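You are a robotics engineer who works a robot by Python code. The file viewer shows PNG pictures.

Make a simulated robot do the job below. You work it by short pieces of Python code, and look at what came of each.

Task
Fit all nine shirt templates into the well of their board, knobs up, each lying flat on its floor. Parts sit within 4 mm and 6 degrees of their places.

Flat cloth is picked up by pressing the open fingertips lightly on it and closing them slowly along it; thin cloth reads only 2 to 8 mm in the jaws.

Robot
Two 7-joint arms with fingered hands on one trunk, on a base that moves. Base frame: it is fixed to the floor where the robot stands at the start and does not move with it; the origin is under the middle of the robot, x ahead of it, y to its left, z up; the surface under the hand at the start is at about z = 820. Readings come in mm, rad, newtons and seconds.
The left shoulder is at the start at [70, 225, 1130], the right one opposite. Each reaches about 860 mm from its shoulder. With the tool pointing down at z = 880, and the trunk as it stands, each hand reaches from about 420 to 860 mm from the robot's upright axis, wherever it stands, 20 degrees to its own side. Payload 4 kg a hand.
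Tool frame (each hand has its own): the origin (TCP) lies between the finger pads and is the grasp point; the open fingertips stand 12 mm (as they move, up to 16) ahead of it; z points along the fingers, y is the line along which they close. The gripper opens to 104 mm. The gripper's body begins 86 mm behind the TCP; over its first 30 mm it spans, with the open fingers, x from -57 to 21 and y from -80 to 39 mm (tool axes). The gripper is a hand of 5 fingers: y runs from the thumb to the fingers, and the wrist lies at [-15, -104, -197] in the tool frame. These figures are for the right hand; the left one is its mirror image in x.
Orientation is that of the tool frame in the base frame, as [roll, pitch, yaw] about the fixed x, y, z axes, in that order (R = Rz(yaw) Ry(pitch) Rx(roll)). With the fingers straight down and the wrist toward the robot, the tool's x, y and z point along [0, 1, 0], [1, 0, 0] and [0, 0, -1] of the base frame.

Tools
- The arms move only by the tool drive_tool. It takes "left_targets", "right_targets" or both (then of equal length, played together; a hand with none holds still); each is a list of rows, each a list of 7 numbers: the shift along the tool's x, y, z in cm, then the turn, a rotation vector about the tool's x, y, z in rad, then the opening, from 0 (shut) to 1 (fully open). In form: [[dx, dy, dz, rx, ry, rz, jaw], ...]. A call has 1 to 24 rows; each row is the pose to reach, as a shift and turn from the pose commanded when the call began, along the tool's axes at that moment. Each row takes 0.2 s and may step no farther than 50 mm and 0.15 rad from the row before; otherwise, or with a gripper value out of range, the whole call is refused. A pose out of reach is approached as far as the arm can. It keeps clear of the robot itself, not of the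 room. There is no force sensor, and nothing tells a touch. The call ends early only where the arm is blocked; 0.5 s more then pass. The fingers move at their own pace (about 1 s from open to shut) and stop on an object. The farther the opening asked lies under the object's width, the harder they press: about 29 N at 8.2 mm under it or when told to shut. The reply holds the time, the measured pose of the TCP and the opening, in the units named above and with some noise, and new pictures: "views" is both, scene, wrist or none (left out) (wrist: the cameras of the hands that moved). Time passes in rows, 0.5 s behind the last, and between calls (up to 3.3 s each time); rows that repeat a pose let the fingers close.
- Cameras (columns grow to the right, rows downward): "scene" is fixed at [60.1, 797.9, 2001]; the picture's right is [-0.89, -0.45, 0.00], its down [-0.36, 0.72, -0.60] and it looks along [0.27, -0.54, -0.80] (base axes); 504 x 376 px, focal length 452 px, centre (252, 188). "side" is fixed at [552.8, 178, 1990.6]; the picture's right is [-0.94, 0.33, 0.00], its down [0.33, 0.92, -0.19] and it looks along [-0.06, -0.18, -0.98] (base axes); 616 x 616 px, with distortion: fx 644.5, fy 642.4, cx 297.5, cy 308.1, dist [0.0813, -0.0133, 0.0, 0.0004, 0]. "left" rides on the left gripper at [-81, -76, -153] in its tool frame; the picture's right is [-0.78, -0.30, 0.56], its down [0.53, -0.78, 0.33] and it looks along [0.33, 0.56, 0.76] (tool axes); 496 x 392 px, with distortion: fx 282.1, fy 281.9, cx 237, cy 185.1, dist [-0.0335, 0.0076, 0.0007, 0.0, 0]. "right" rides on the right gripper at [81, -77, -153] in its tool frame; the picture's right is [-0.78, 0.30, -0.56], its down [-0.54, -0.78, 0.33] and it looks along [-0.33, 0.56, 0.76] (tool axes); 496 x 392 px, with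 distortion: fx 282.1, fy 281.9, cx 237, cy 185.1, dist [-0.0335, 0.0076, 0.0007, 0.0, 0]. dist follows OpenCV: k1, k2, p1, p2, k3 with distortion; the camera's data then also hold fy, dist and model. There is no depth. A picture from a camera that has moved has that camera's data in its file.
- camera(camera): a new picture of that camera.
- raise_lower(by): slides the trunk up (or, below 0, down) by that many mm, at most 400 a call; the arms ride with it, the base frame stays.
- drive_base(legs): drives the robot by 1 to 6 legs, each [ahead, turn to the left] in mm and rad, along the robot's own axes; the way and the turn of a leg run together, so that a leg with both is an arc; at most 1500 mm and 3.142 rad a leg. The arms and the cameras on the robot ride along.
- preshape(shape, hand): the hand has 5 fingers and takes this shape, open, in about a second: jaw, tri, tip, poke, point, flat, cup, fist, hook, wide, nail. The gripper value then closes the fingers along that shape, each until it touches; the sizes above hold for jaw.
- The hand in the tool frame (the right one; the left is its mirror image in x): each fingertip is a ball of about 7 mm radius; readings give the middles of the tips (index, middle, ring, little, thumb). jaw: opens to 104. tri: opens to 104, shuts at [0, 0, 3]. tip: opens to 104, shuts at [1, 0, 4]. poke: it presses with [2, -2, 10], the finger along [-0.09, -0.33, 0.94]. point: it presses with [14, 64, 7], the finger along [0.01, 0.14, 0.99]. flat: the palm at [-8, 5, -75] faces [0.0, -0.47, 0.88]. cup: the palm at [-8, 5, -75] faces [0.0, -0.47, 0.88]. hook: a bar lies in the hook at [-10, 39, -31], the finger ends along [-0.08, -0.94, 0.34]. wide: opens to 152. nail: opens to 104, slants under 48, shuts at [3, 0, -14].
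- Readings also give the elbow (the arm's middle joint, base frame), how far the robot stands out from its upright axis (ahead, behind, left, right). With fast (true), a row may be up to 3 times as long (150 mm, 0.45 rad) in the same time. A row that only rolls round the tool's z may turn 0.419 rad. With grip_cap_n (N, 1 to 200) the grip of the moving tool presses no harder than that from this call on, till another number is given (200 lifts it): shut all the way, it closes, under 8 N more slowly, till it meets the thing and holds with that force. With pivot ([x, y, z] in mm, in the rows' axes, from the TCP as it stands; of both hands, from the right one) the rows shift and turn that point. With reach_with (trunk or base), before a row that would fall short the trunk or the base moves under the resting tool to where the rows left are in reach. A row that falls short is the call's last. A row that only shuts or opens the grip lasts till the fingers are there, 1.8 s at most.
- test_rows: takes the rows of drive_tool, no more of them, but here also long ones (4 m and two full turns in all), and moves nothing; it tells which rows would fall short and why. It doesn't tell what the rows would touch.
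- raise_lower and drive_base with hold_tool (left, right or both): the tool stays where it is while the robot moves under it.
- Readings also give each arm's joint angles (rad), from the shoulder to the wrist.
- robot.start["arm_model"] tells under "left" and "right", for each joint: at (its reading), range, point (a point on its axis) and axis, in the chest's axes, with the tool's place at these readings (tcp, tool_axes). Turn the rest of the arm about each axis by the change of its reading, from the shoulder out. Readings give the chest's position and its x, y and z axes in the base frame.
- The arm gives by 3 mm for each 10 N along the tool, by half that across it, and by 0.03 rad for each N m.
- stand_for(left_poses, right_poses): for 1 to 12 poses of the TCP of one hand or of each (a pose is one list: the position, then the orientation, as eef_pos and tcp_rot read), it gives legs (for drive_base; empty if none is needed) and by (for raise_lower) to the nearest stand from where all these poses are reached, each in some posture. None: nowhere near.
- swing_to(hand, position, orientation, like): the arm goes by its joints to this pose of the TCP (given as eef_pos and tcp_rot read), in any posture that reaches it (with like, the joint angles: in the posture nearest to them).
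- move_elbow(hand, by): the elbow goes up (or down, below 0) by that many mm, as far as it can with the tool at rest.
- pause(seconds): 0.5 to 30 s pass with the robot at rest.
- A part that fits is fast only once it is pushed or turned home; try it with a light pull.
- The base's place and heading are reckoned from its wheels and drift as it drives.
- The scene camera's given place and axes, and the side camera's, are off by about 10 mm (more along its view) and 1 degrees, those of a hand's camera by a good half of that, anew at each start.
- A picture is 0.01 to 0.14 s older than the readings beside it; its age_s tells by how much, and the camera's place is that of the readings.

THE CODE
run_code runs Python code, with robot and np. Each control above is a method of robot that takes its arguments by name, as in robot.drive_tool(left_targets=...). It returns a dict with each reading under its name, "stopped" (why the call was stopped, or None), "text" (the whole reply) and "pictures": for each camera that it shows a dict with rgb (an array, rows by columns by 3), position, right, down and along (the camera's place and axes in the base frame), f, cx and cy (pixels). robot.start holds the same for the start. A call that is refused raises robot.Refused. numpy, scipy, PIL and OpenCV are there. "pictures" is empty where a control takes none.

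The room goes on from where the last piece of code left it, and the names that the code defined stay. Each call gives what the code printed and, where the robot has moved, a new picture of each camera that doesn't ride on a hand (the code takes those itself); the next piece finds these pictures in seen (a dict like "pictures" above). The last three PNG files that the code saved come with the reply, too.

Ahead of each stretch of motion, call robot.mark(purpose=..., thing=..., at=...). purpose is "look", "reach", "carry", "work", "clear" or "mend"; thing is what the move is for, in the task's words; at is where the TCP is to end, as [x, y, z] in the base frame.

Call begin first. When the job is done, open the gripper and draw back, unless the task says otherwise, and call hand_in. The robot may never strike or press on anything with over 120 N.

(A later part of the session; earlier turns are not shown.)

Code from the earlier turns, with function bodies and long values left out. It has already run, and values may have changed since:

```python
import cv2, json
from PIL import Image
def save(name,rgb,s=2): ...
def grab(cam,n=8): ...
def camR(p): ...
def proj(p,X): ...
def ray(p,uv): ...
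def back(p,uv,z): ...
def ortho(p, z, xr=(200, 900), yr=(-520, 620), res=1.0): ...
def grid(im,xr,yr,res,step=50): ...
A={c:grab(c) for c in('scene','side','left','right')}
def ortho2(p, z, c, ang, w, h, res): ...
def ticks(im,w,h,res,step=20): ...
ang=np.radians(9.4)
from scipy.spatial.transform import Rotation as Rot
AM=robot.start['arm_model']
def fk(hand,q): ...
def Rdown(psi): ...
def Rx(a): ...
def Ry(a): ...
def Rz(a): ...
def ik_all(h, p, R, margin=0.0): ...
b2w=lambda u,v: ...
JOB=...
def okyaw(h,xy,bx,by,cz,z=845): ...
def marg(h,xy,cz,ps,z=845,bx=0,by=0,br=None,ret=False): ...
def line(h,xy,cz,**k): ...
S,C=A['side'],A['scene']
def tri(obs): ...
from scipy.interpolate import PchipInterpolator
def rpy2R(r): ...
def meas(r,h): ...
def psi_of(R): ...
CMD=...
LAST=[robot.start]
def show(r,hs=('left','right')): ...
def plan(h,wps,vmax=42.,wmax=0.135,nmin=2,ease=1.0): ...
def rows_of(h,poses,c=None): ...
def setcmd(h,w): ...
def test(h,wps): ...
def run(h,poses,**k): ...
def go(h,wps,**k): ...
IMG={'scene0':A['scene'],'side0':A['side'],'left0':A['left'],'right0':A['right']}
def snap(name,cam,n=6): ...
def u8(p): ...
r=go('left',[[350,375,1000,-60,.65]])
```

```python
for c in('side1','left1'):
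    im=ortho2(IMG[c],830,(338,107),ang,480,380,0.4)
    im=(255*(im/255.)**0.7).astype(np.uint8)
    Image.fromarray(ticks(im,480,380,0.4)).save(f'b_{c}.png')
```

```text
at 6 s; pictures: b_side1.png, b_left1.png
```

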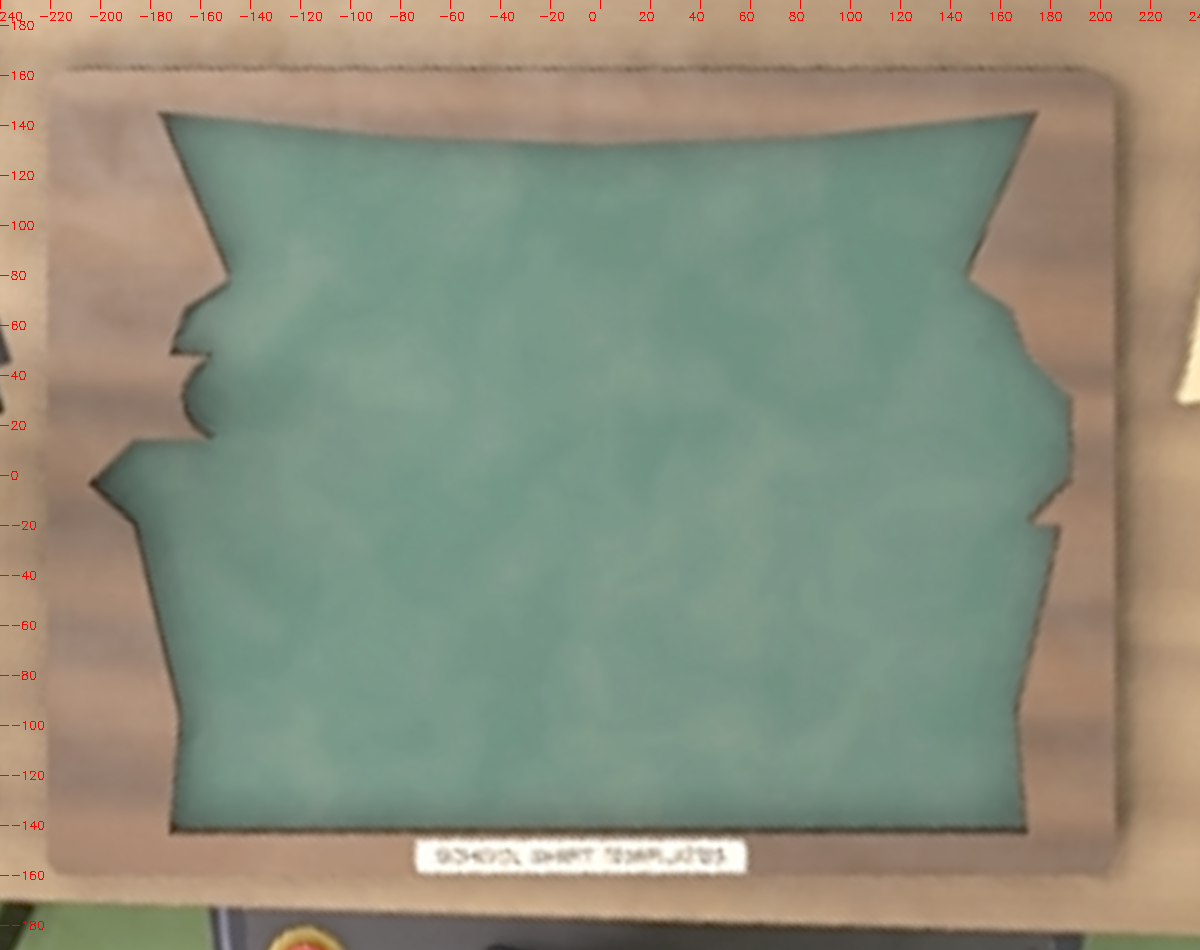

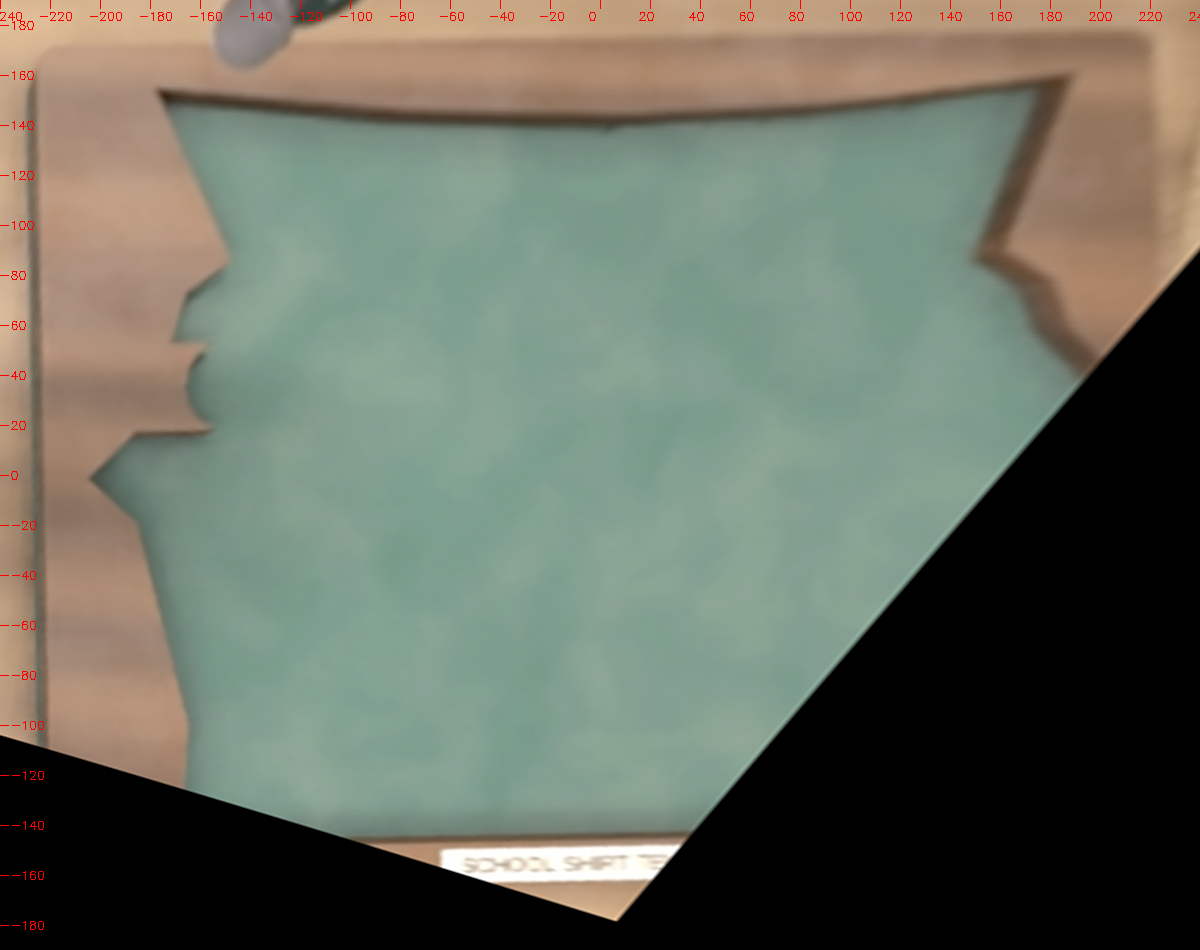

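```python
from scipy.ndimage import map_coordinates, gaussian_filter1d
arc=[(-149+16.5*np.cos(a),31.5+16.5*np.sin(a)) for a in np.radians([90,120,150,180,210,240,270])]
SH={'collar':[(-146,79.5),(146,79.5),(172.5,143),(86,134),(0,131),(-86,134),(-172.5,143)],
'stand':[(-168.5,49),(168.5,49),(163.5,66),(146,78.5),(-146,78.5),(-163.5,66)],
'pocket':[(-56,48),(-56,-53),(-35,-75),(0,-86),(35,-75),(56,-53),(56,48)],
'cuff':[(57,-19),(169,-19),(187,-1),(187,30),(169,48),(57,48)],
'F1':[(57,-54),(166,-92),(182,-20),(57,-20)],
'F2':[(-57,-20),(-182,-20),(-166,-92),(-57,-54)],
'yoke':[(-168,-142),(168,-142),(165.5,-93),(57,-54),(35,-76),(0,-87),(-35,-76),(-57,-54),(-165.5,-93)],
'tab':[(-57,15),(-57,48)]+arc,
'placket':[(-57,-19),(-57,14),(-185,14),(-201.5,-2.5),(-185,-19)],
'well':[(-171,-143),(171,-143),(167.5,-94),(184.5,-20),(172,-20),(189,-2),(189,30),(171,49),(165.5,67),(147.5,79),(175,145),(87,136),(0,132),(-87,136),(-175,145),(-147.5,79),(-165.5,67),(-171,48),(-155,48),(-164,41),(-167,31.5),(-164,22),(-155,14.5),(-186,14.5),(-204,-3),(-184.5,-20),(-167.5,-94)]}
def centroid(P):
    P=np.array(P,float);Q=np.roll(P,-1,0);c=P[:,0]*Q[:,1]-Q[:,0]*P[:,1]; return ((P+Q)*c[:,None]).sum(0)/(3*c.sum()),c.sum()/2
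HOME={}
for n in SH:
    c,a=centroid(SH[n]); assert a>0,n
    if n=='well': c=np.zeros(2)
    HOME[n]=c; SH[n]=np.array(SH[n],float)-c; print(n,c.round(1),round(a))
SH0={n:v.copy() for n,v in SH.items()}
# pose: x,y,heading of the piece's v axis (deg)
POSE={'well':[338,107,9.4],'collar':[314,395,-80.8],'stand':[572,-142.5,-93.3],'yoke':[464,-499,-77],'pocket':[669,-283.5,7.2],'cuff':[437,-307,179.6],'placket':[780,-386,8.5],'tab':[608,114,-154],'F1':[555,334,181],'F2':[340,-371,20]}
ZZ=dict(top=826.,t=6.,rim=830.,floor=823.)
def frame(pose,z,tilt=(0,0)):
    a=np.radians(pose[2]); R=np.array([[np.sin(a),np.cos(a),0],[-np.cos(a),np.sin(a),0],[0,0,1.]])
    return np.array([pose[0],pose[1],z]),Rot.from_rotvec([tilt[0],tilt[1],0]).as_matrix()@R
def world(P,F): return F[0]+np.c_[P,np.zeros(len(P))]@F[1].T
CAL={c:np.zeros(6) for c in('scene','side','left','right')}
def cal(p,c=None,e=None):
    c=CAL[p['cam']] if c is None else c
    e=p.get('e',None) if e is None else e
    if e is not None: c=c+e
    R=p.setdefault('R_',camR(p)); q=dict(p); q['position']=np.array(p['position'])+R.T@c[:3]
    R2=Rot.from_rotvec(c[3:]*1e-3).as_matrix()@R; q['right'],q['down'],q['along']=R2; return q
def overlay(p,items,s=2,pts=None):
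    im=cv2.resize(u8(p),None,fx=s,fy=s,interpolation=cv2.INTER_CUBIC); q=cal(p)
    for P,F in items:
        D=np.vstack([np.linspace(P[i],P[(i+1)%len(P)],20) for i in range(len(P))]); X=world(D,F)
        c=(X-q['position'])@camR(q).T; ok=(c[:,2]>20)&(np.hypot(c[:,0],c[:,1])<1.5*c[:,2])
        uv=(proj(q,X)+0.5)*s-0.5
        for i in range(len(uv)-1):
            if ok[i] and ok[i+1]: cv2.line(im,tuple(int(x) for x in uv[i]*16),tuple(int(x) for x in uv[i+1]*16),(255,0,0),1,cv2.LINE_AA,4)
    if pts is not None:
        for uv in pts: cv2.circle(im,tuple(int(x) for x in ((uv+0.5)*s-0.5)*16),16,(0,80,255),-1,cv2.LINE_AA,4)
    return im
def Fof(n): return frame(POSE[n],ZZ['rim'] if n=='well' else ZZ['top'])
def edges(p,P,F,kind='piece',w=4.,step=2.5,mincon=18):
    q=cal(p); rgb=p['rgb']; H,Wd=rgb.shape[:2]; out=[]
    for i in range(len(P)):
        a,b=P[i],P[(i+1)%len(P)]; L=np.linalg.norm(b-a); tn=(b-a)/L; nn=np.array([tn[1],-tn[0]])
        if kind!='piece': nn=-nn
        s=np.linspace(0,L,max(8,int(L*3))); D=a+s[:,None]*tn; X=world(D,F)
        c=(X-q['position'])@camR(q).T; uv=proj(q,X); al=np.r_[0,np.cumsum(np.linalg.norm(np.diff(uv,axis=0),axis=1))]
        ok=(c[:,2]>20)&(np.hypot(c[:,0],c[:,1])<1.4*c[:,2])&(uv[:,0]>7)&(uv[:,0]<Wd-8)&(uv[:,1]>7)&(uv[:,1]<H-8)&(al>2.2)&(al<al[-1]-2.2)
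        idx=np.where(ok)[0]
        if not len(idx): continue
        idx=idx[np.unique((al[idx]/step).astype(int),return_index=True)[1]]
        D=D[idx];X=X[idx];uv=uv[idx]; t2=proj(q,world(D+0.1*tn,F))-uv; t2/=np.linalg.norm(t2,axis=1)[:,None]
        n2=np.c_[t2[:,1],-t2[:,0]]; dn=(proj(q,world(D+0.1*nn,F))-uv)*10; sc=(dn*n2).sum(1); n2*=np.sign(sc)[:,None]; sc=np.abs(sc)
        band=((proj(q,X-F[1][:,2])-uv)*n2).sum(1)   # px per mm of depth; >0: the side face shows
        o=np.arange(-w-3.5,w+3.51,0.25); G=uv[:,None]+o[None,:,None]*n2[:,None]
        pr=np.mean([np.stack([map_coordinates(rgb[...,k],[(G+dt*t2[:,None])[...,1],(G+dt*t2[:,None])[...,0]],order=1,mode='nearest') for k in range(3)],-1) for dt in(-0.8,0,0.8)],0)
        y=pr[...,0] if kind=='rim' else pr[...,1]
        g=-gaussian_filter1d(y,2,axis=1,order=1)*4
        if kind=='floor': g=-g
        for j in range(len(D)):
            gj=np.where(np.abs(o)<=w,g[j],0); k=gj.argmax()
            if abs(o[k])>w-0.3 or gj[k]<mincon/3: continue
            ci,co=pr[j,k-10],pr[j,k+10]
            cream=lambda c:c[0]>115 and c[1]>0.78*c[0] and c[1]<1.06*c[0] and (c[2]<0.86*c[0] or c[0]>240)
            brown=lambda c:c[0]>1.12*c[2] and c[0]>1.05*c[1]
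            green=lambda c:c[1]>1.05*c[0]
            if kind=='piece' and not(cream(ci) and ci[1]-co[1]>mincon and (co[0]>1.15*co[2] or (co[1]>1.15*co[0] and co[1]>co[2]))): continue
            if kind=='rim' and not(brown(ci) and ci[0]-co[0]>mincon and (green(co) or (band[j]>0.2 and co[0]<0.75*ci[0] and co[0]>co[2]))): continue
            if kind=='floor' and not(green(co) and ci[0]>ci[1] and band[j]>0.5): continue
            sl=slice(k-5,k+6); ww=np.clip(g[j,sl]-0.45*g[j,k],0,None); off=(ww*o[sl]).sum()/ww.sum()
            out.append([*(uv[j]+off*n2[j]),i,sc[j],band[j],off])
    return np.array(out).reshape(-1,6)
def resid(q,ob,P,F,dz=0.,sgn=1):
    r=ray(q,ob[:,:2])@F[1]; o=(q['position']-F[0])@F[1]; t=(dz-o[2])/r[:,2]; X=o[:2]+r[:,:2]*t[:,None]
    i=ob[:,2].astype(int); a=P[i]; tn=P[(i+1)%len(P)]-a; tn/=np.linalg.norm(tn,axis=1)[:,None]
    return sgn*((X-a)*np.c_[tn[:,1],-tn[:,0]]).sum(1)*ob[:,3]
p=IMG['side1']; pts=[]
for n in SH:
    ob=edges(p,SH[n],Fof(n),'rim' if n=='well' else 'piece'); pts+=list(ob[:,:2]); print(n,len(ob),ob[:,5].mean().round(2),ob[:,5].std().round(2))
Image.fromarray(overlay(p,[(SH[n],Fof(n)) for n in SH],2,pts)).save('a.png')
Image.fromarray(overlay(IMG['left1'],[(SH[n],Fof(n)) for n in SH],2)).save('b.png')
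```

```text
collar [  0.  108.3] 17640
stand [ 0.  63.4] 9513
pocket [  0.  -13.5] 13699
cuff [119.7  14.5] 8386
F1 [122.8 -47.3] 6353
F2 [-122.8  -47.3] 6353
yoke [   0.  -107.3] 22610
tab [-109.3   31.5] 3444
placket [-125.2   -2.5] 4496
well [0. 0.] 96084
collar 149 0.14 1.22
stand 146 -0.22 0.43
pocket 80 -0.18 0.39
cuff 61 -0.05 0.56
F1 56 0.86 0.9
F2 55 -0.07 1.2
yoke 71 0.51 0.87
tab 56 -0.18 0.32
placket 65 -0.14 0.35
well 265 -0.39 0.39
at 6 s; pictures: a.png, b.png
```

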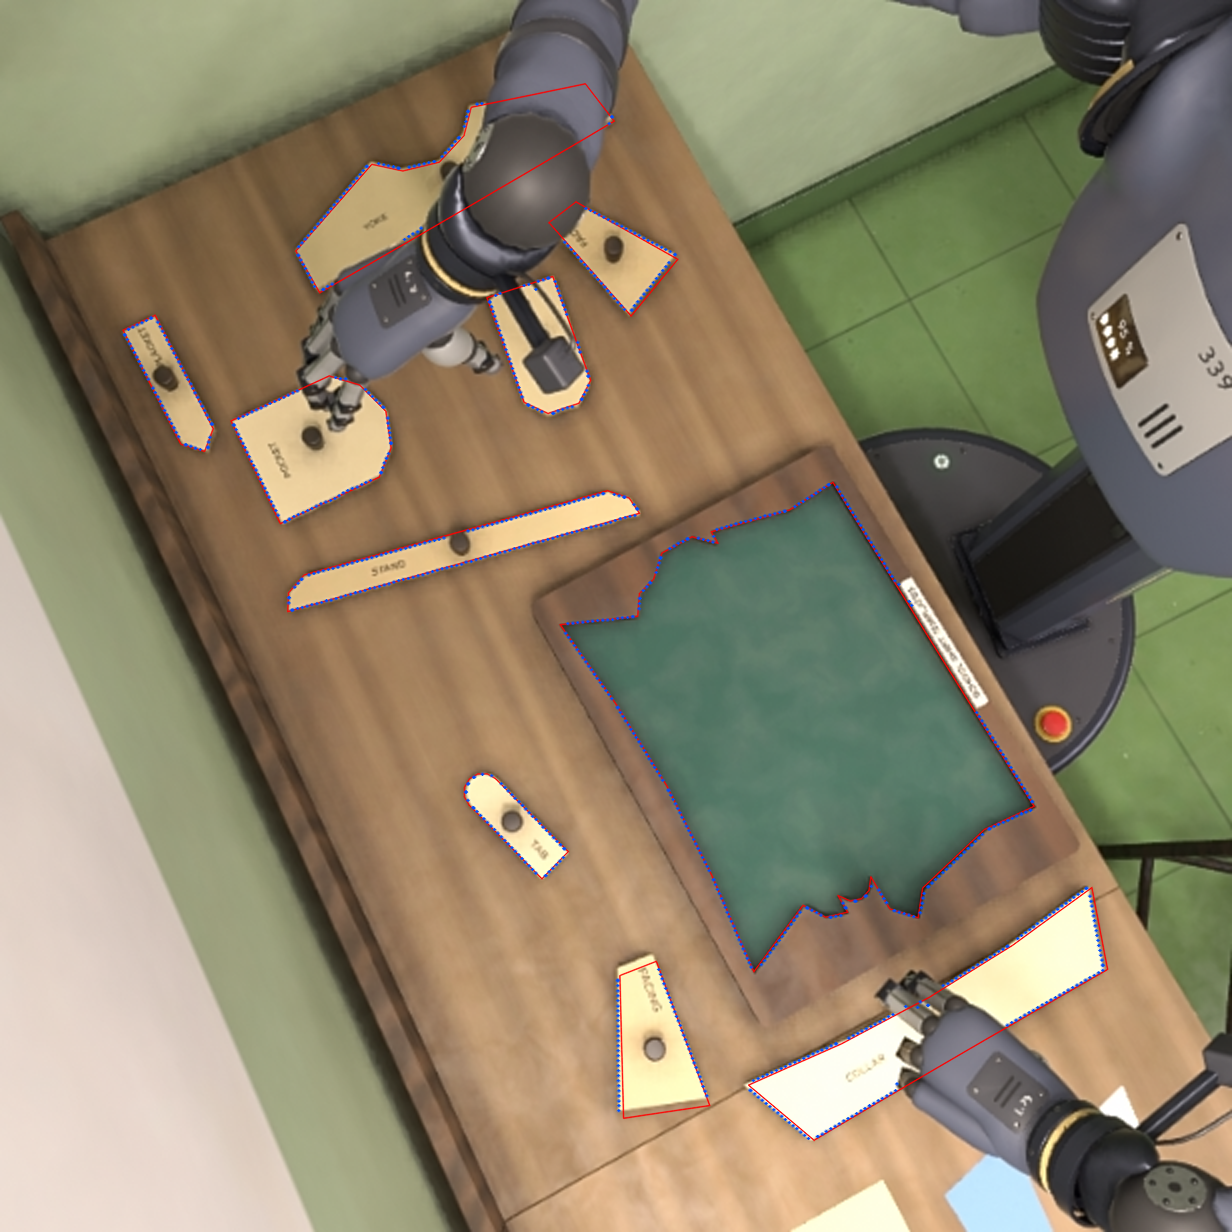

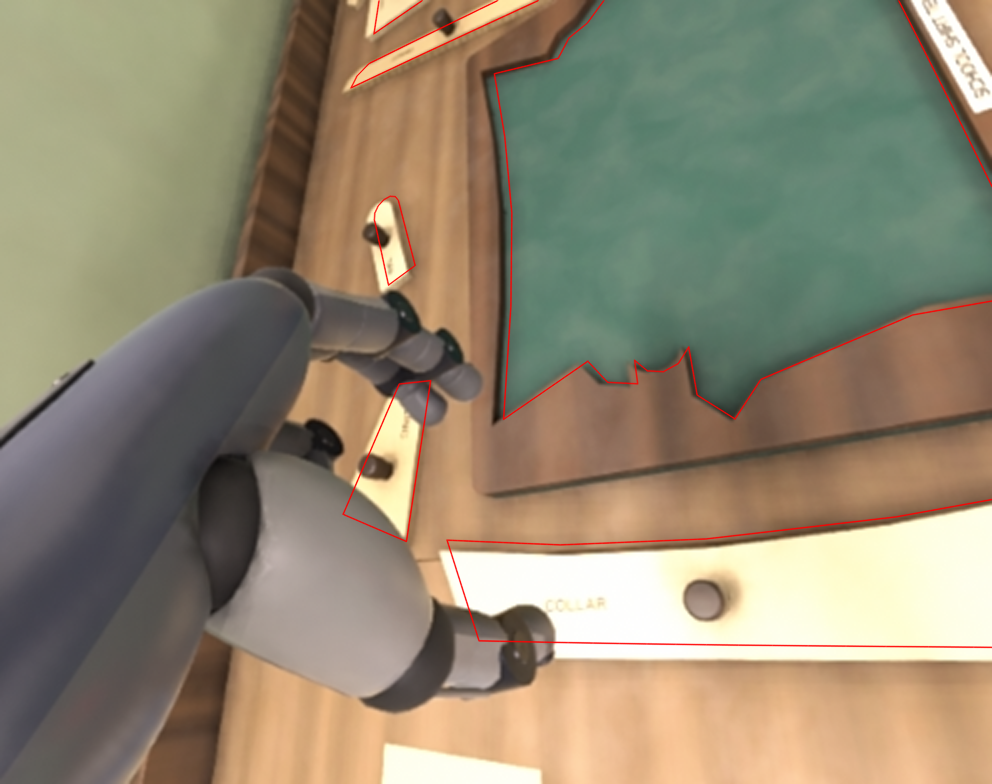

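```python
POSE['F1']=[554,328,181]
PIECES=[n for n in SH if n!='well']
BIAS={c:np.array([0.,0.3,0.]) for c in CAL}   # piece edge bias px, side-face share, rim edge bias px
SYM={'collar':('u',[(0,1),(2,6),(3,5),(4,4)]),'stand':('u',[(0,1),(2,5),(3,4)]),'pocket':('u',[(0,6),(1,5),(2,4),(3,3)]),
 'yoke':('u',[(0,1),(2,8),(3,7),(4,6),(5,5)]),'cuff':('v',[(0,5),(1,4),(2,3)]),'tab':('v',[(0,1),(2,8),(3,7),(4,6),(5,5)]),'placket':('v',[(0,1),(2,4),(3,3)]),
 'well':('u',[(0,1),(2,26),(8,16),(9,15),(10,14),(11,13),(12,12)])}
# which pose entry a piece has in a picture
for k,p in IMG.items(): p['state']={n:n for n in SH}
def zkey(key): return 'rim' if key.startswith('well') else('in' if '@' in key else 'top')
ZZ['in']=829.
def Fkey(key): return frame(POSE[key],ZZ[zkey(key)])
def collect(names,w):
    O=[]
    for k in names:
        p=IMG[k]
        for n,key in p['state'].items():
            if key is None: continue
            for kind in(('rim','floor') if n=='well' else('piece',)):
                F=Fkey(key) if kind!='floor' else frame(POSE[key],ZZ['floor'])
                if kind=='floor' and (w>3 or p['cam'] in('side','scene')): continue
                ob=edges(p,SH[n],F,kind,w=w if p['cam']!='scene' else min(w,6),step=3.)
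                if len(ob)>3: O.append((k,n,key,kind,ob))
    return O
SIG={'side':0.25,'scene':0.4,'left':0.35,'right':0.35}
def BA(O,shapes=True,cams=True,nit=6,verbose=True,scale=1.):
    names=sorted({o[0] for o in O}); keys=sorted({o[2] for o in O}); idx={}; x=[]
    def add(k,v): idx[k]=slice(len(x),len(x)+len(np.ravel(v))); x.extend(np.ravel(v))
    for c in CAL: add(('cal',c),CAL[c]); add(('bias',c),BIAS[c])
    for k in names:
        if IMG[k]['cam'] in('left','right'): add(('e',k),IMG[k].get('e',np.zeros(6)))
    for k in keys: add(('pose',k),POSE[k])
    for n in SH: add(('sh',n),SH[n])
    for z in ZZ: add(('z',z),[ZZ[z]])
    x=np.array(x,float); x00=x.copy(); g=lambda x,*k:x[idx[k]]
    def block(x,o):
        k,n,key,kind,ob=o; p=IMG[k]; c=p['cam']; q=cal(p,g(x,'cal',c),g(x,'e',k) if('e',k) in idx else np.zeros(6))
        F=frame(g(x,'pose',key),g(x,'z','floor' if kind=='floor' else zkey(key))[0]); b=g(x,'bias',c)
        r=resid(q,ob,g(x,'sh',n).reshape(-1,2),F,sgn=1 if kind=='piece' else -1); s=np.full(len(r),SIG[c]*scale)
        if kind=='piece':
            bw=np.clip(ob[:,4]*6,0,None); r=r-b[0]-b[1]*np.minimum(bw,2.5); s=s*(1+0.8*np.minimum(bw,3))
        elif kind=='rim': r=r-b[2]; s=s*1.3
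        else: s=s*2
        return r/s
    def prior(x):
        r=[]
        for c in CAL:
            s=np.array([7,7,14,12,12,12.])*(1 if c in('side','scene') else 0.5); r+=[g(x,'cal',c)/s*3,(g(x,'bias',c)-[0,0.3,0])/[0.3,0.3,0.3]*3]
        for k in names:
            if('e',k) in idx: r.append(g(x,'e',k)/np.array([.35,.35,.35,1,1,1])*3)
        for k in keys: r.append((g(x,'pose',k)-g(x00,'pose',k))/20)
        for n in SH:
            P=g(x,'sh',n).reshape(-1,2); r.append((P-SH0[n]).ravel()/2. if shapes else (P-g(x00,'sh',n).reshape(-1,2)).ravel()*300)
            if n!='well': r.append(centroid(P)[0]*50)
            else: r.append(np.array([(P[0,1]+P[12,1])-(SH0[n][0,1]+SH0[n][12,1])])*50)
            if n in SYM:
                m=np.array([-1,1]) if SYM[n][0]=='u' else np.array([1,-1])
                r+=[(P[i]-m*P[j])*30 for i,j in SYM[n][1]]
        P1=g(x,'sh','F1').reshape(-1,2); P2=g(x,'sh','F2').reshape(-1,2); r.append((P1[::-1]*[-1,1]-P2).ravel()*30); r.append(np.array([P1[2,1]-P1[3,1]])*30)
        for z in ZZ: r.append((g(x,'z',z)-g(x00,'z',z))/10)
        return np.concatenate(r)
    for it in range(nit):
        H=np.zeros((len(x),len(x))); b=np.zeros(len(x)); st={}
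        for o in O:
            k,n,key,kind,ob=o; c=IMG[k]['cam']
            ks=[('cal',c),('bias',c),('e',k),('pose',key),('sh',n),('z','floor' if kind=='floor' else zkey(key))]
            ii=np.concatenate([np.arange(len(x))[idx[a]] for a in ks if a in idx]); r=block(x,o); J=np.zeros((len(r),len(ii)))
            for j,i in enumerate(ii):
                x[i]+=1e-3; J[:,j]=(block(x,o)-r)*1e3; x[i]-=1e-3
            w=1/(1+(r/1.5)**2); H[np.ix_(ii,ii)]+=J.T@(J*w[:,None]); b[ii]+=J.T@(r*w); st.setdefault(k,[]).extend(r*SIG[c]*scale)
        r=prior(x)
        if it==0:
            Jp=np.zeros((len(r),len(x)))
            for i in range(len(x)):
                x[i]+=1e-3; Jp[:,i]=(prior(x)-r)*1e3; x[i]-=1e-3
        H+=Jp.T@Jp; b+=Jp.T@r; x-=np.linalg.solve(H+1e-6*np.eye(len(x)),b)
    for c in CAL: CAL[c]=g(x,'cal',c).copy(); BIAS[c]=g(x,'bias',c).copy()
    for k in names:
        if('e',k) in idx: IMG[k]['e']=g(x,'e',k).copy()
    for k in keys: POSE[k]=g(x,'pose',k).copy()
    for n in SH: SH[n]=g(x,'sh',n).reshape(-1,2).copy()
    for z in ZZ: ZZ[z]=float(g(x,'z',z)[0])
    if verbose:
        sd=3*np.sqrt(np.diag(np.linalg.inv(H+1e-6*np.eye(len(x)))))
        print({k:(len(v),round(float(np.median(np.abs(v))),2)) for k,v in st.items()})
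        for c in CAL: print(c,CAL[c].round(1),'+-',g(sd,'cal',c).round(1),BIAS[c].round(2))
        print({z:(round(ZZ[z],2),round(float(g(sd,'z',z)[0]),2)) for z in ZZ})
        for k in keys: print('  ',k,POSE[k].round(2),g(sd,'pose',k).round(2))
names=['side0','side1','scene0','scene1','left0','left1','right0']
for w,sc,shp in((11,12,False),(9,6,False),(5,3,False),(3,1.5,True)):
    BA(collect(names,w),shapes=shp,scale=sc,verbose=False,nit=4)
O=collect(names,2.5); BA(O)
def view(k,s=2,O=None):
    p=IMG[k]; pts=None if O is None else [u for o in O if o[0]==k for u in o[4][:,:2]]
    return overlay(p,[(SH[n],Fkey(key)) for n,key in p['state'].items() if key],s,pts)
Image.fromarray(view('left1',2,O)).save('a.png'); Image.fromarray(view('right0',2,O)).save('b.png'); Image.fromarray(view('scene1',3)).save('c.png')
```

```text
{'side0': (761, 0.04), 'side1': (864, 0.04), 'scene0': (362, 0.06), 'scene1': (415, 0.07), 'left0': (254, 0.05), 'left1': (469, 0.05), 'right0': (360, 0.06)}
scene [ 2.   2.9  3.2 -2.5 -5.2  2.2] +- [3.8 3.7 4.7 2.3 2.9 3.2] [ 0.01  0.26 -0.04]
side [-3.1  0.9 -5.   0.6  2.4  9.7] +- [3.8 3.5 4.1 2.8 3.4 3.3] [-0.04  0.11 -0.02]
left [ 0.4 -3.7 10.3 -4.8  2.8 -6.5] +- [2.2 1.6 2.8 2.3 2.7 3. ] [0.03 0.1  0.11]
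right [ 2.  -0.6 -0.   2.7 -1.6  0.4] +- [2.5 2.2 3.2 3.8 3.9 3.2] [0.07 0.24 0.  ]
{'top': (829.62, 3.72), 't': (6.0, 30.0), 'rim': (841.35, 3.62), 'floor': (823.0, 30.0), 'in': (829.0, 30.0)}
   F1 [558.37 329.37 182.2 ] [0.93 0.9  0.34]
   F2 [ 351.42 -375.74   20.92] [2.81 3.09 0.54]
   collar [319.03 393.06 -80.23] [1.12 1.05 0.2 ]
   cuff [ 445.77 -306.78  179.6 ] [2.52 2.76 0.34]
   placket [ 789.83 -382.62    9.84] [3.09 3.19 0.32]
   pocket [ 677.07 -281.89    8.2 ] [2.59 2.66 0.35]
   stand [ 579.21 -140.69  -92.83] [2.1  2.09 0.2 ]
   tab [ 612.51  116.13 -154.3 ] [1.38 1.33 0.35]
   well [344.03 107.11   9.98] [1.43 1.43 0.2 ]
   yoke [ 475.73 -502.02  -76.56] [3.16 3.58 0.31]
at 6 s; pictures: a.png, b.png, c.png
```

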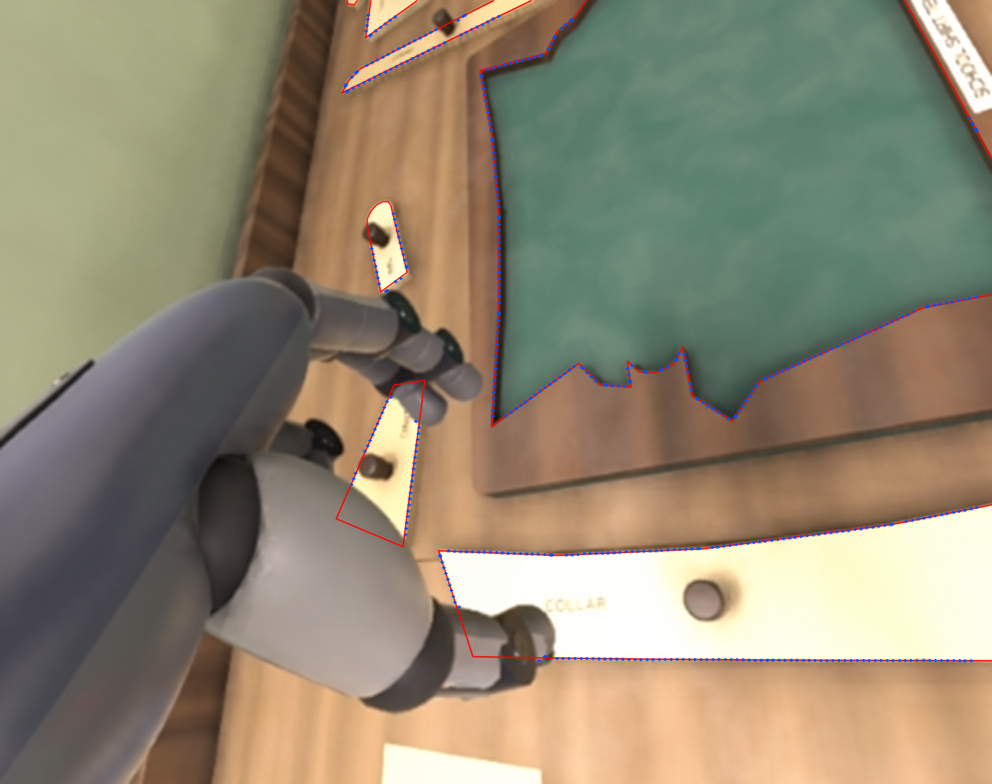

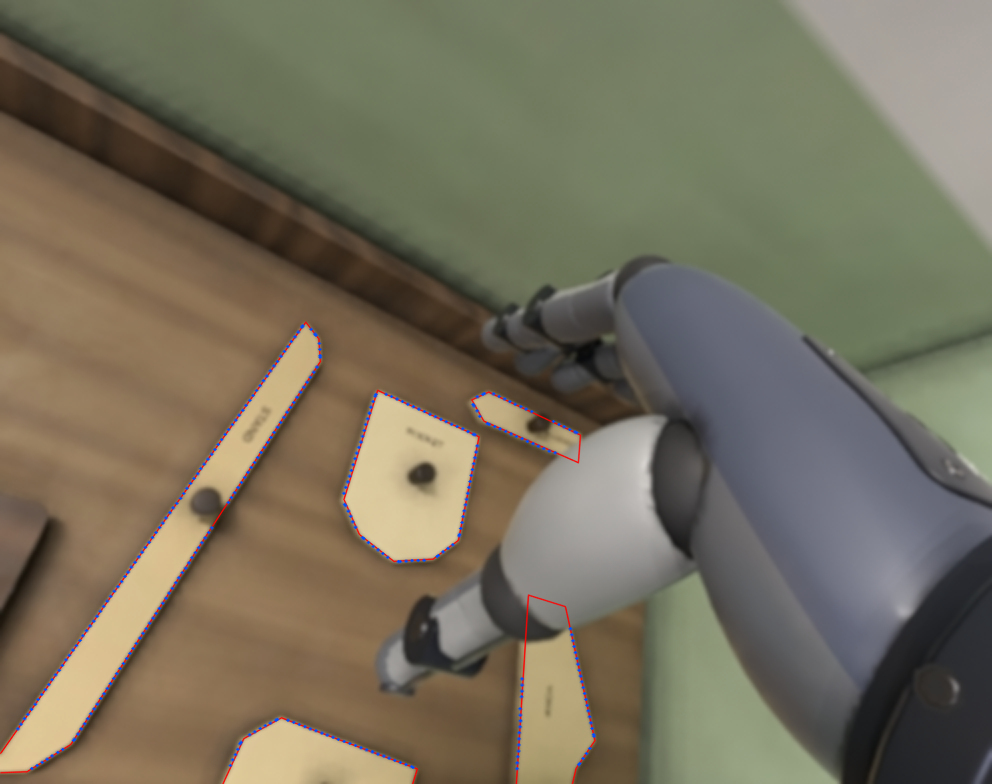

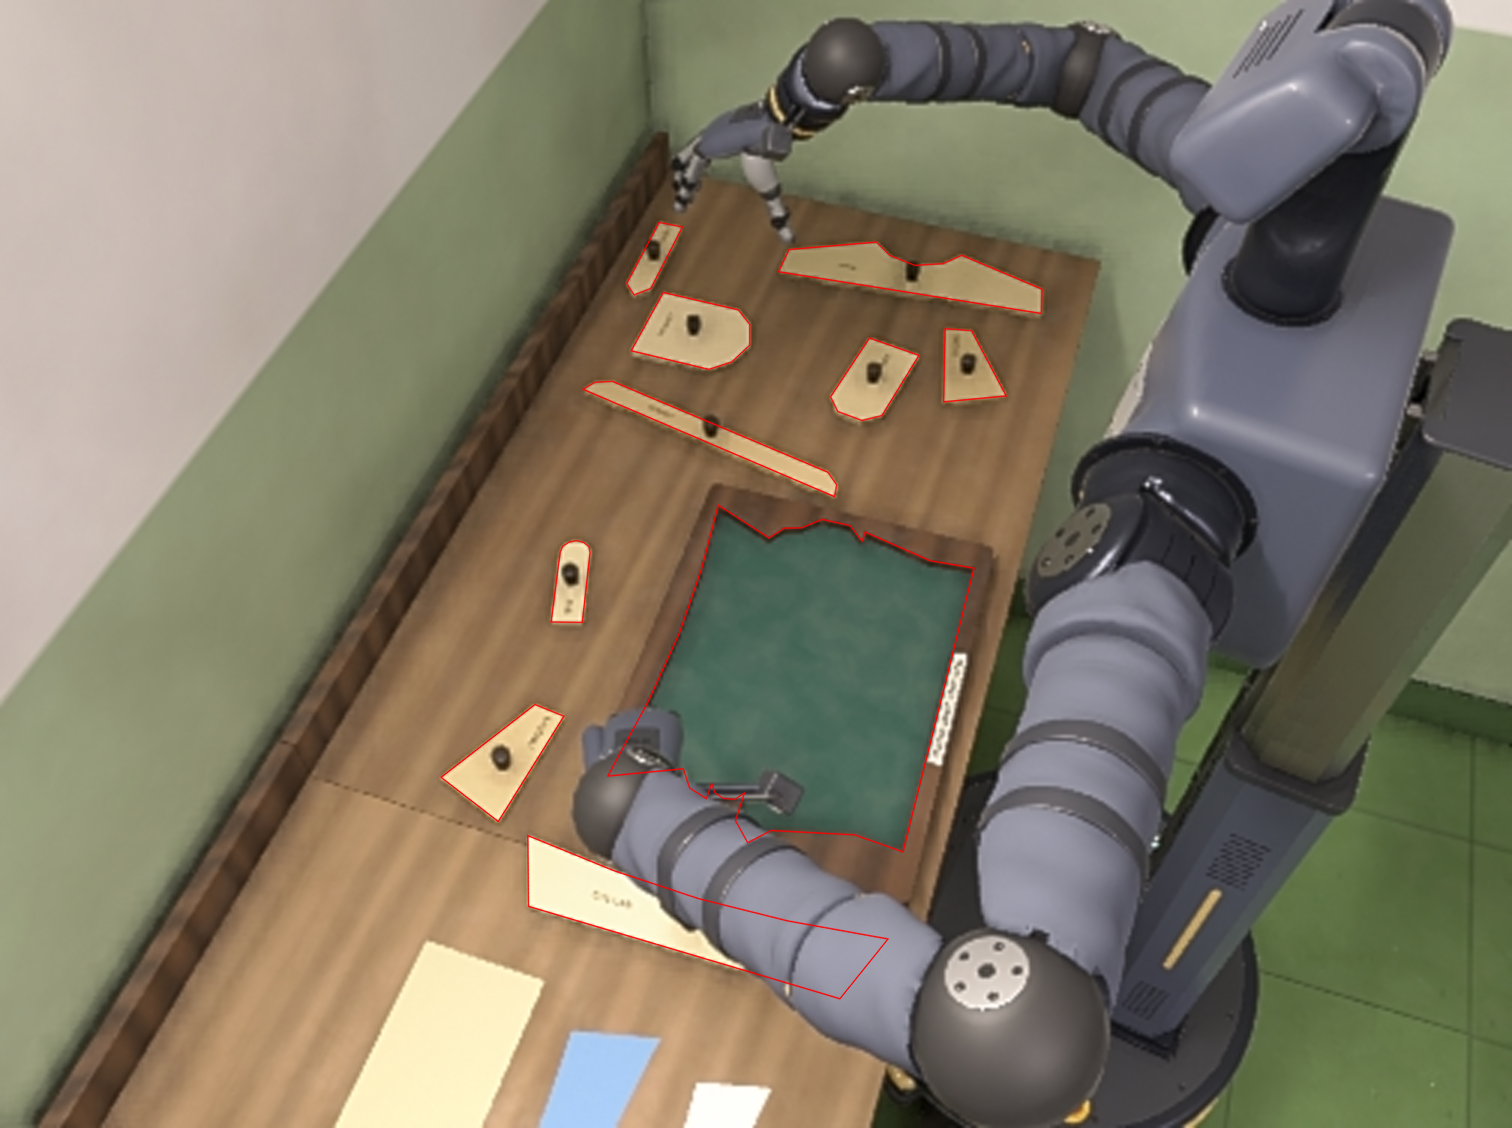

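```python
robot.mark(purpose='reach',thing='collar template',at=[319,394.5,885])
r=go('left',[[319,394.5,885,-90,.42]])
print(r['left_fingertips'])
def snap(name,cam,n=6,state=None):
    p=grab(cam,n); p['cam']=cam; p['state']=dict(STATE if state is None else state)
    if cam in('left','right'): p['tool']=meas(LAST[0],cam); p['tips']=np.array(LAST[0][cam+'_fingertips'])
    IMG[name]=p; return p
STATE={n:n for n in SH}
snap('left2','left'); snap('side2','side'); snap('scene2','scene')
Image.fromarray(view('left2',3)).save('a.png')
```

```text
t 7.7 stopped None chest [0.4, -0.2, 1280.3] base [2.2, 0.7, 0.005]
left [320.2 393.4 884.3] psi -90.06 z-axis [ 0.003  -0.0036 -1.    ] w 39.2 | cmd [319.  394.5 885. ] -90.0
   q [0.536, 1.555, -1.175, 1.798, 2.201, -0.922, -1.773] elbow [91.3, 553.9, 1263.3]
[[-7.6, 27.9, 4.2], [8.9, 27.5, 4.5], [25.6, -6.6, -55.9], [35.7, -8.3, -62.0], [0.4, -26.3, 3.0]]
at 8 s; pictures: scene, side, a.png
```

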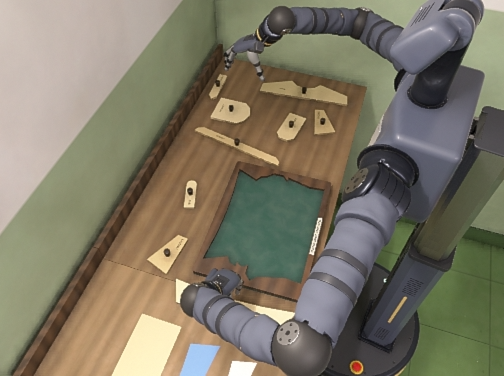

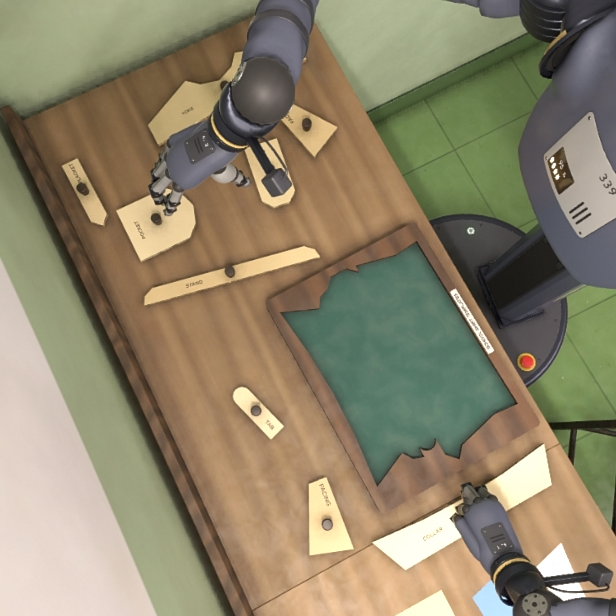

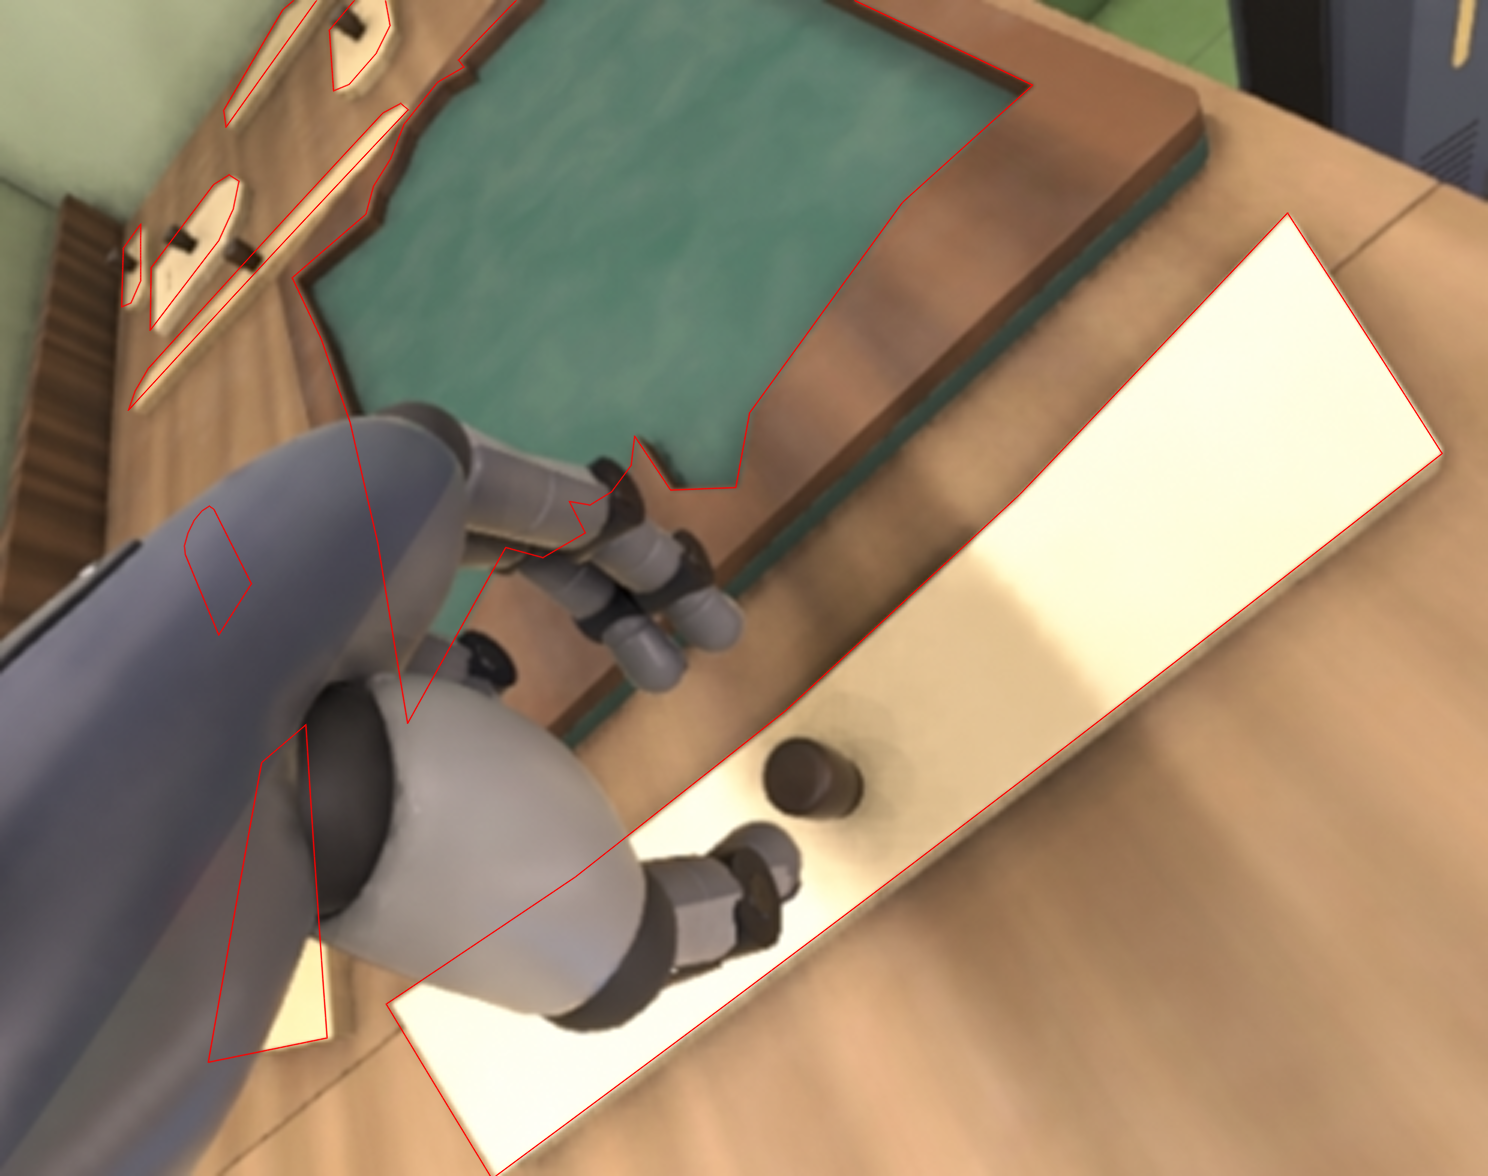

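```python
ZZ['floor']=ZZ['rim']-8
names=['side0','side1','side2','scene0','scene1','scene2','left0','left1','left2','right0']
O=collect(names,2.5); BA(O)
IMG['left0']['tips']=np.array(robot.start['left_fingertips']); IMG['right0']['tips']=np.array(robot.start['right_fingertips'])
def crop(p,c,half,s,draw=None):
    M=np.array([[s,0,-(c[0]-half)*s],[0,s,-(c[1]-half)*s]],float)
    im=cv2.warpAffine(p['rgb'].astype(np.float32),M,(2*half*s,2*half*s),flags=cv2.INTER_CUBIC).clip(0,255); im=(255*(im/255)**0.75).astype(np.uint8)
    for uv,col in(draw or []):
        z=(uv-np.array(c)+half)*s
        cv2.polylines(im,[(z*16).astype(np.int32)],True,col,1,cv2.LINE_AA,4)
    return im
def sphere(q,X,r):
    d=X-q['position']; d/=np.linalg.norm(d); a=np.cross(d,[0.3,0.5,0.8]); a/=np.linalg.norm(a); b=np.cross(d,a); t=np.linspace(0,2*np.pi,40)
    return proj(q,X+r*(np.cos(t)[:,None]*a+np.sin(t)[:,None]*b))
def circ(q,X,r):
    t=np.linspace(0,2*np.pi,40); return proj(q,X+r*np.c_[np.cos(t),np.sin(t),0*t])
def tipdraw(k):
    p=IMG[k]; q=cal(p); T,R=p['tool']; return [(sphere(q,T+R@p['tips'][i],7),(255,0,0)) for i in(0,1,4)]
q=cal(IMG['left2']); F=Fkey('collar')
d=tipdraw('left2')+[(circ(q,F[0],7),(0,255,0)),(circ(q,F[0]+[0,0,22],9),(0,255,255))]
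Image.fromarray(crop(IMG['left2'],(248,248),60,10,d)).save('a.png')
Image.fromarray(np.hstack([crop(IMG['left0'],(245,265),130,4,tipdraw('left0'))[:,200:840],crop(IMG['right0'],(235,260),130,4,tipdraw('right0'))[:,200:840]])).save('b.png')
```

```text
{'side0': (762, 0.04), 'side1': (862, 0.04), 'side2': (865, 0.04), 'scene0': (360, 0.06), 'scene1': (413, 0.06), 'scene2': (433, 0.07), 'left0': (255, 0.06), 'left1': (477, 0.06), 'left2': (663, 0.04), 'right0': (360, 0.07)}
scene [ 2.6  3.7 -0.  -2.9 -5.2  2.2] +- [3.3 3.2 3.9 1.9 2.6 2.9] [ 0.06  0.22 -0.05]
side [-1.8  0.7 -7.4  0.3  3.4  9.4] +- [3.1 3.  3.7 2.4 2.7 3.2] [ 0.04  0.08 -0.01]
left [ 1.4 -3.5  9.  -5.   5.3 -7.3] +- [2.  1.3 2.6 2.  1.5 2.7] [ 0.19 -0.01  0.18]
right [ 2.5 -0.2 -0.5  2.9 -2.2  0.4] +- [2.4 2.1 3.  3.7 3.7 3.1] [ 0.15  0.25 -0.  ]
{'top': (828.93, 3.43), 't': (6.0, 30.0), 'rim': (841.1, 3.41), 'floor': (831.34, 3.47), 'in': (829.0, 30.0)}
   F1 [558.21 329.84 182.22] [0.69 0.71 0.3 ]
   F2 [ 350.63 -377.2    20.89] [2.59 2.36 0.46]
   collar [318.28 393.64 -80.2 ] [0.67 0.77 0.19]
   cuff [ 445.27 -308.06  179.59] [2.34 2.1  0.3 ]
   placket [ 790.33 -384.31    9.85] [2.82 2.53 0.28]
   pocket [ 677.23 -283.22    8.2 ] [2.39 2.08 0.31]
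   stand [ 579.09 -141.52  -92.85] [1.91 1.62 0.19]
   tab [ 612.46  116.01 -154.31] [1.18 1.07 0.3 ]
   well [343.33 107.     9.98] [1.14 1.09 0.19]
   yoke [ 475.29 -503.96  -76.59] [2.97 2.74 0.27]
at 8 s; pictures: a.png, b.png
```

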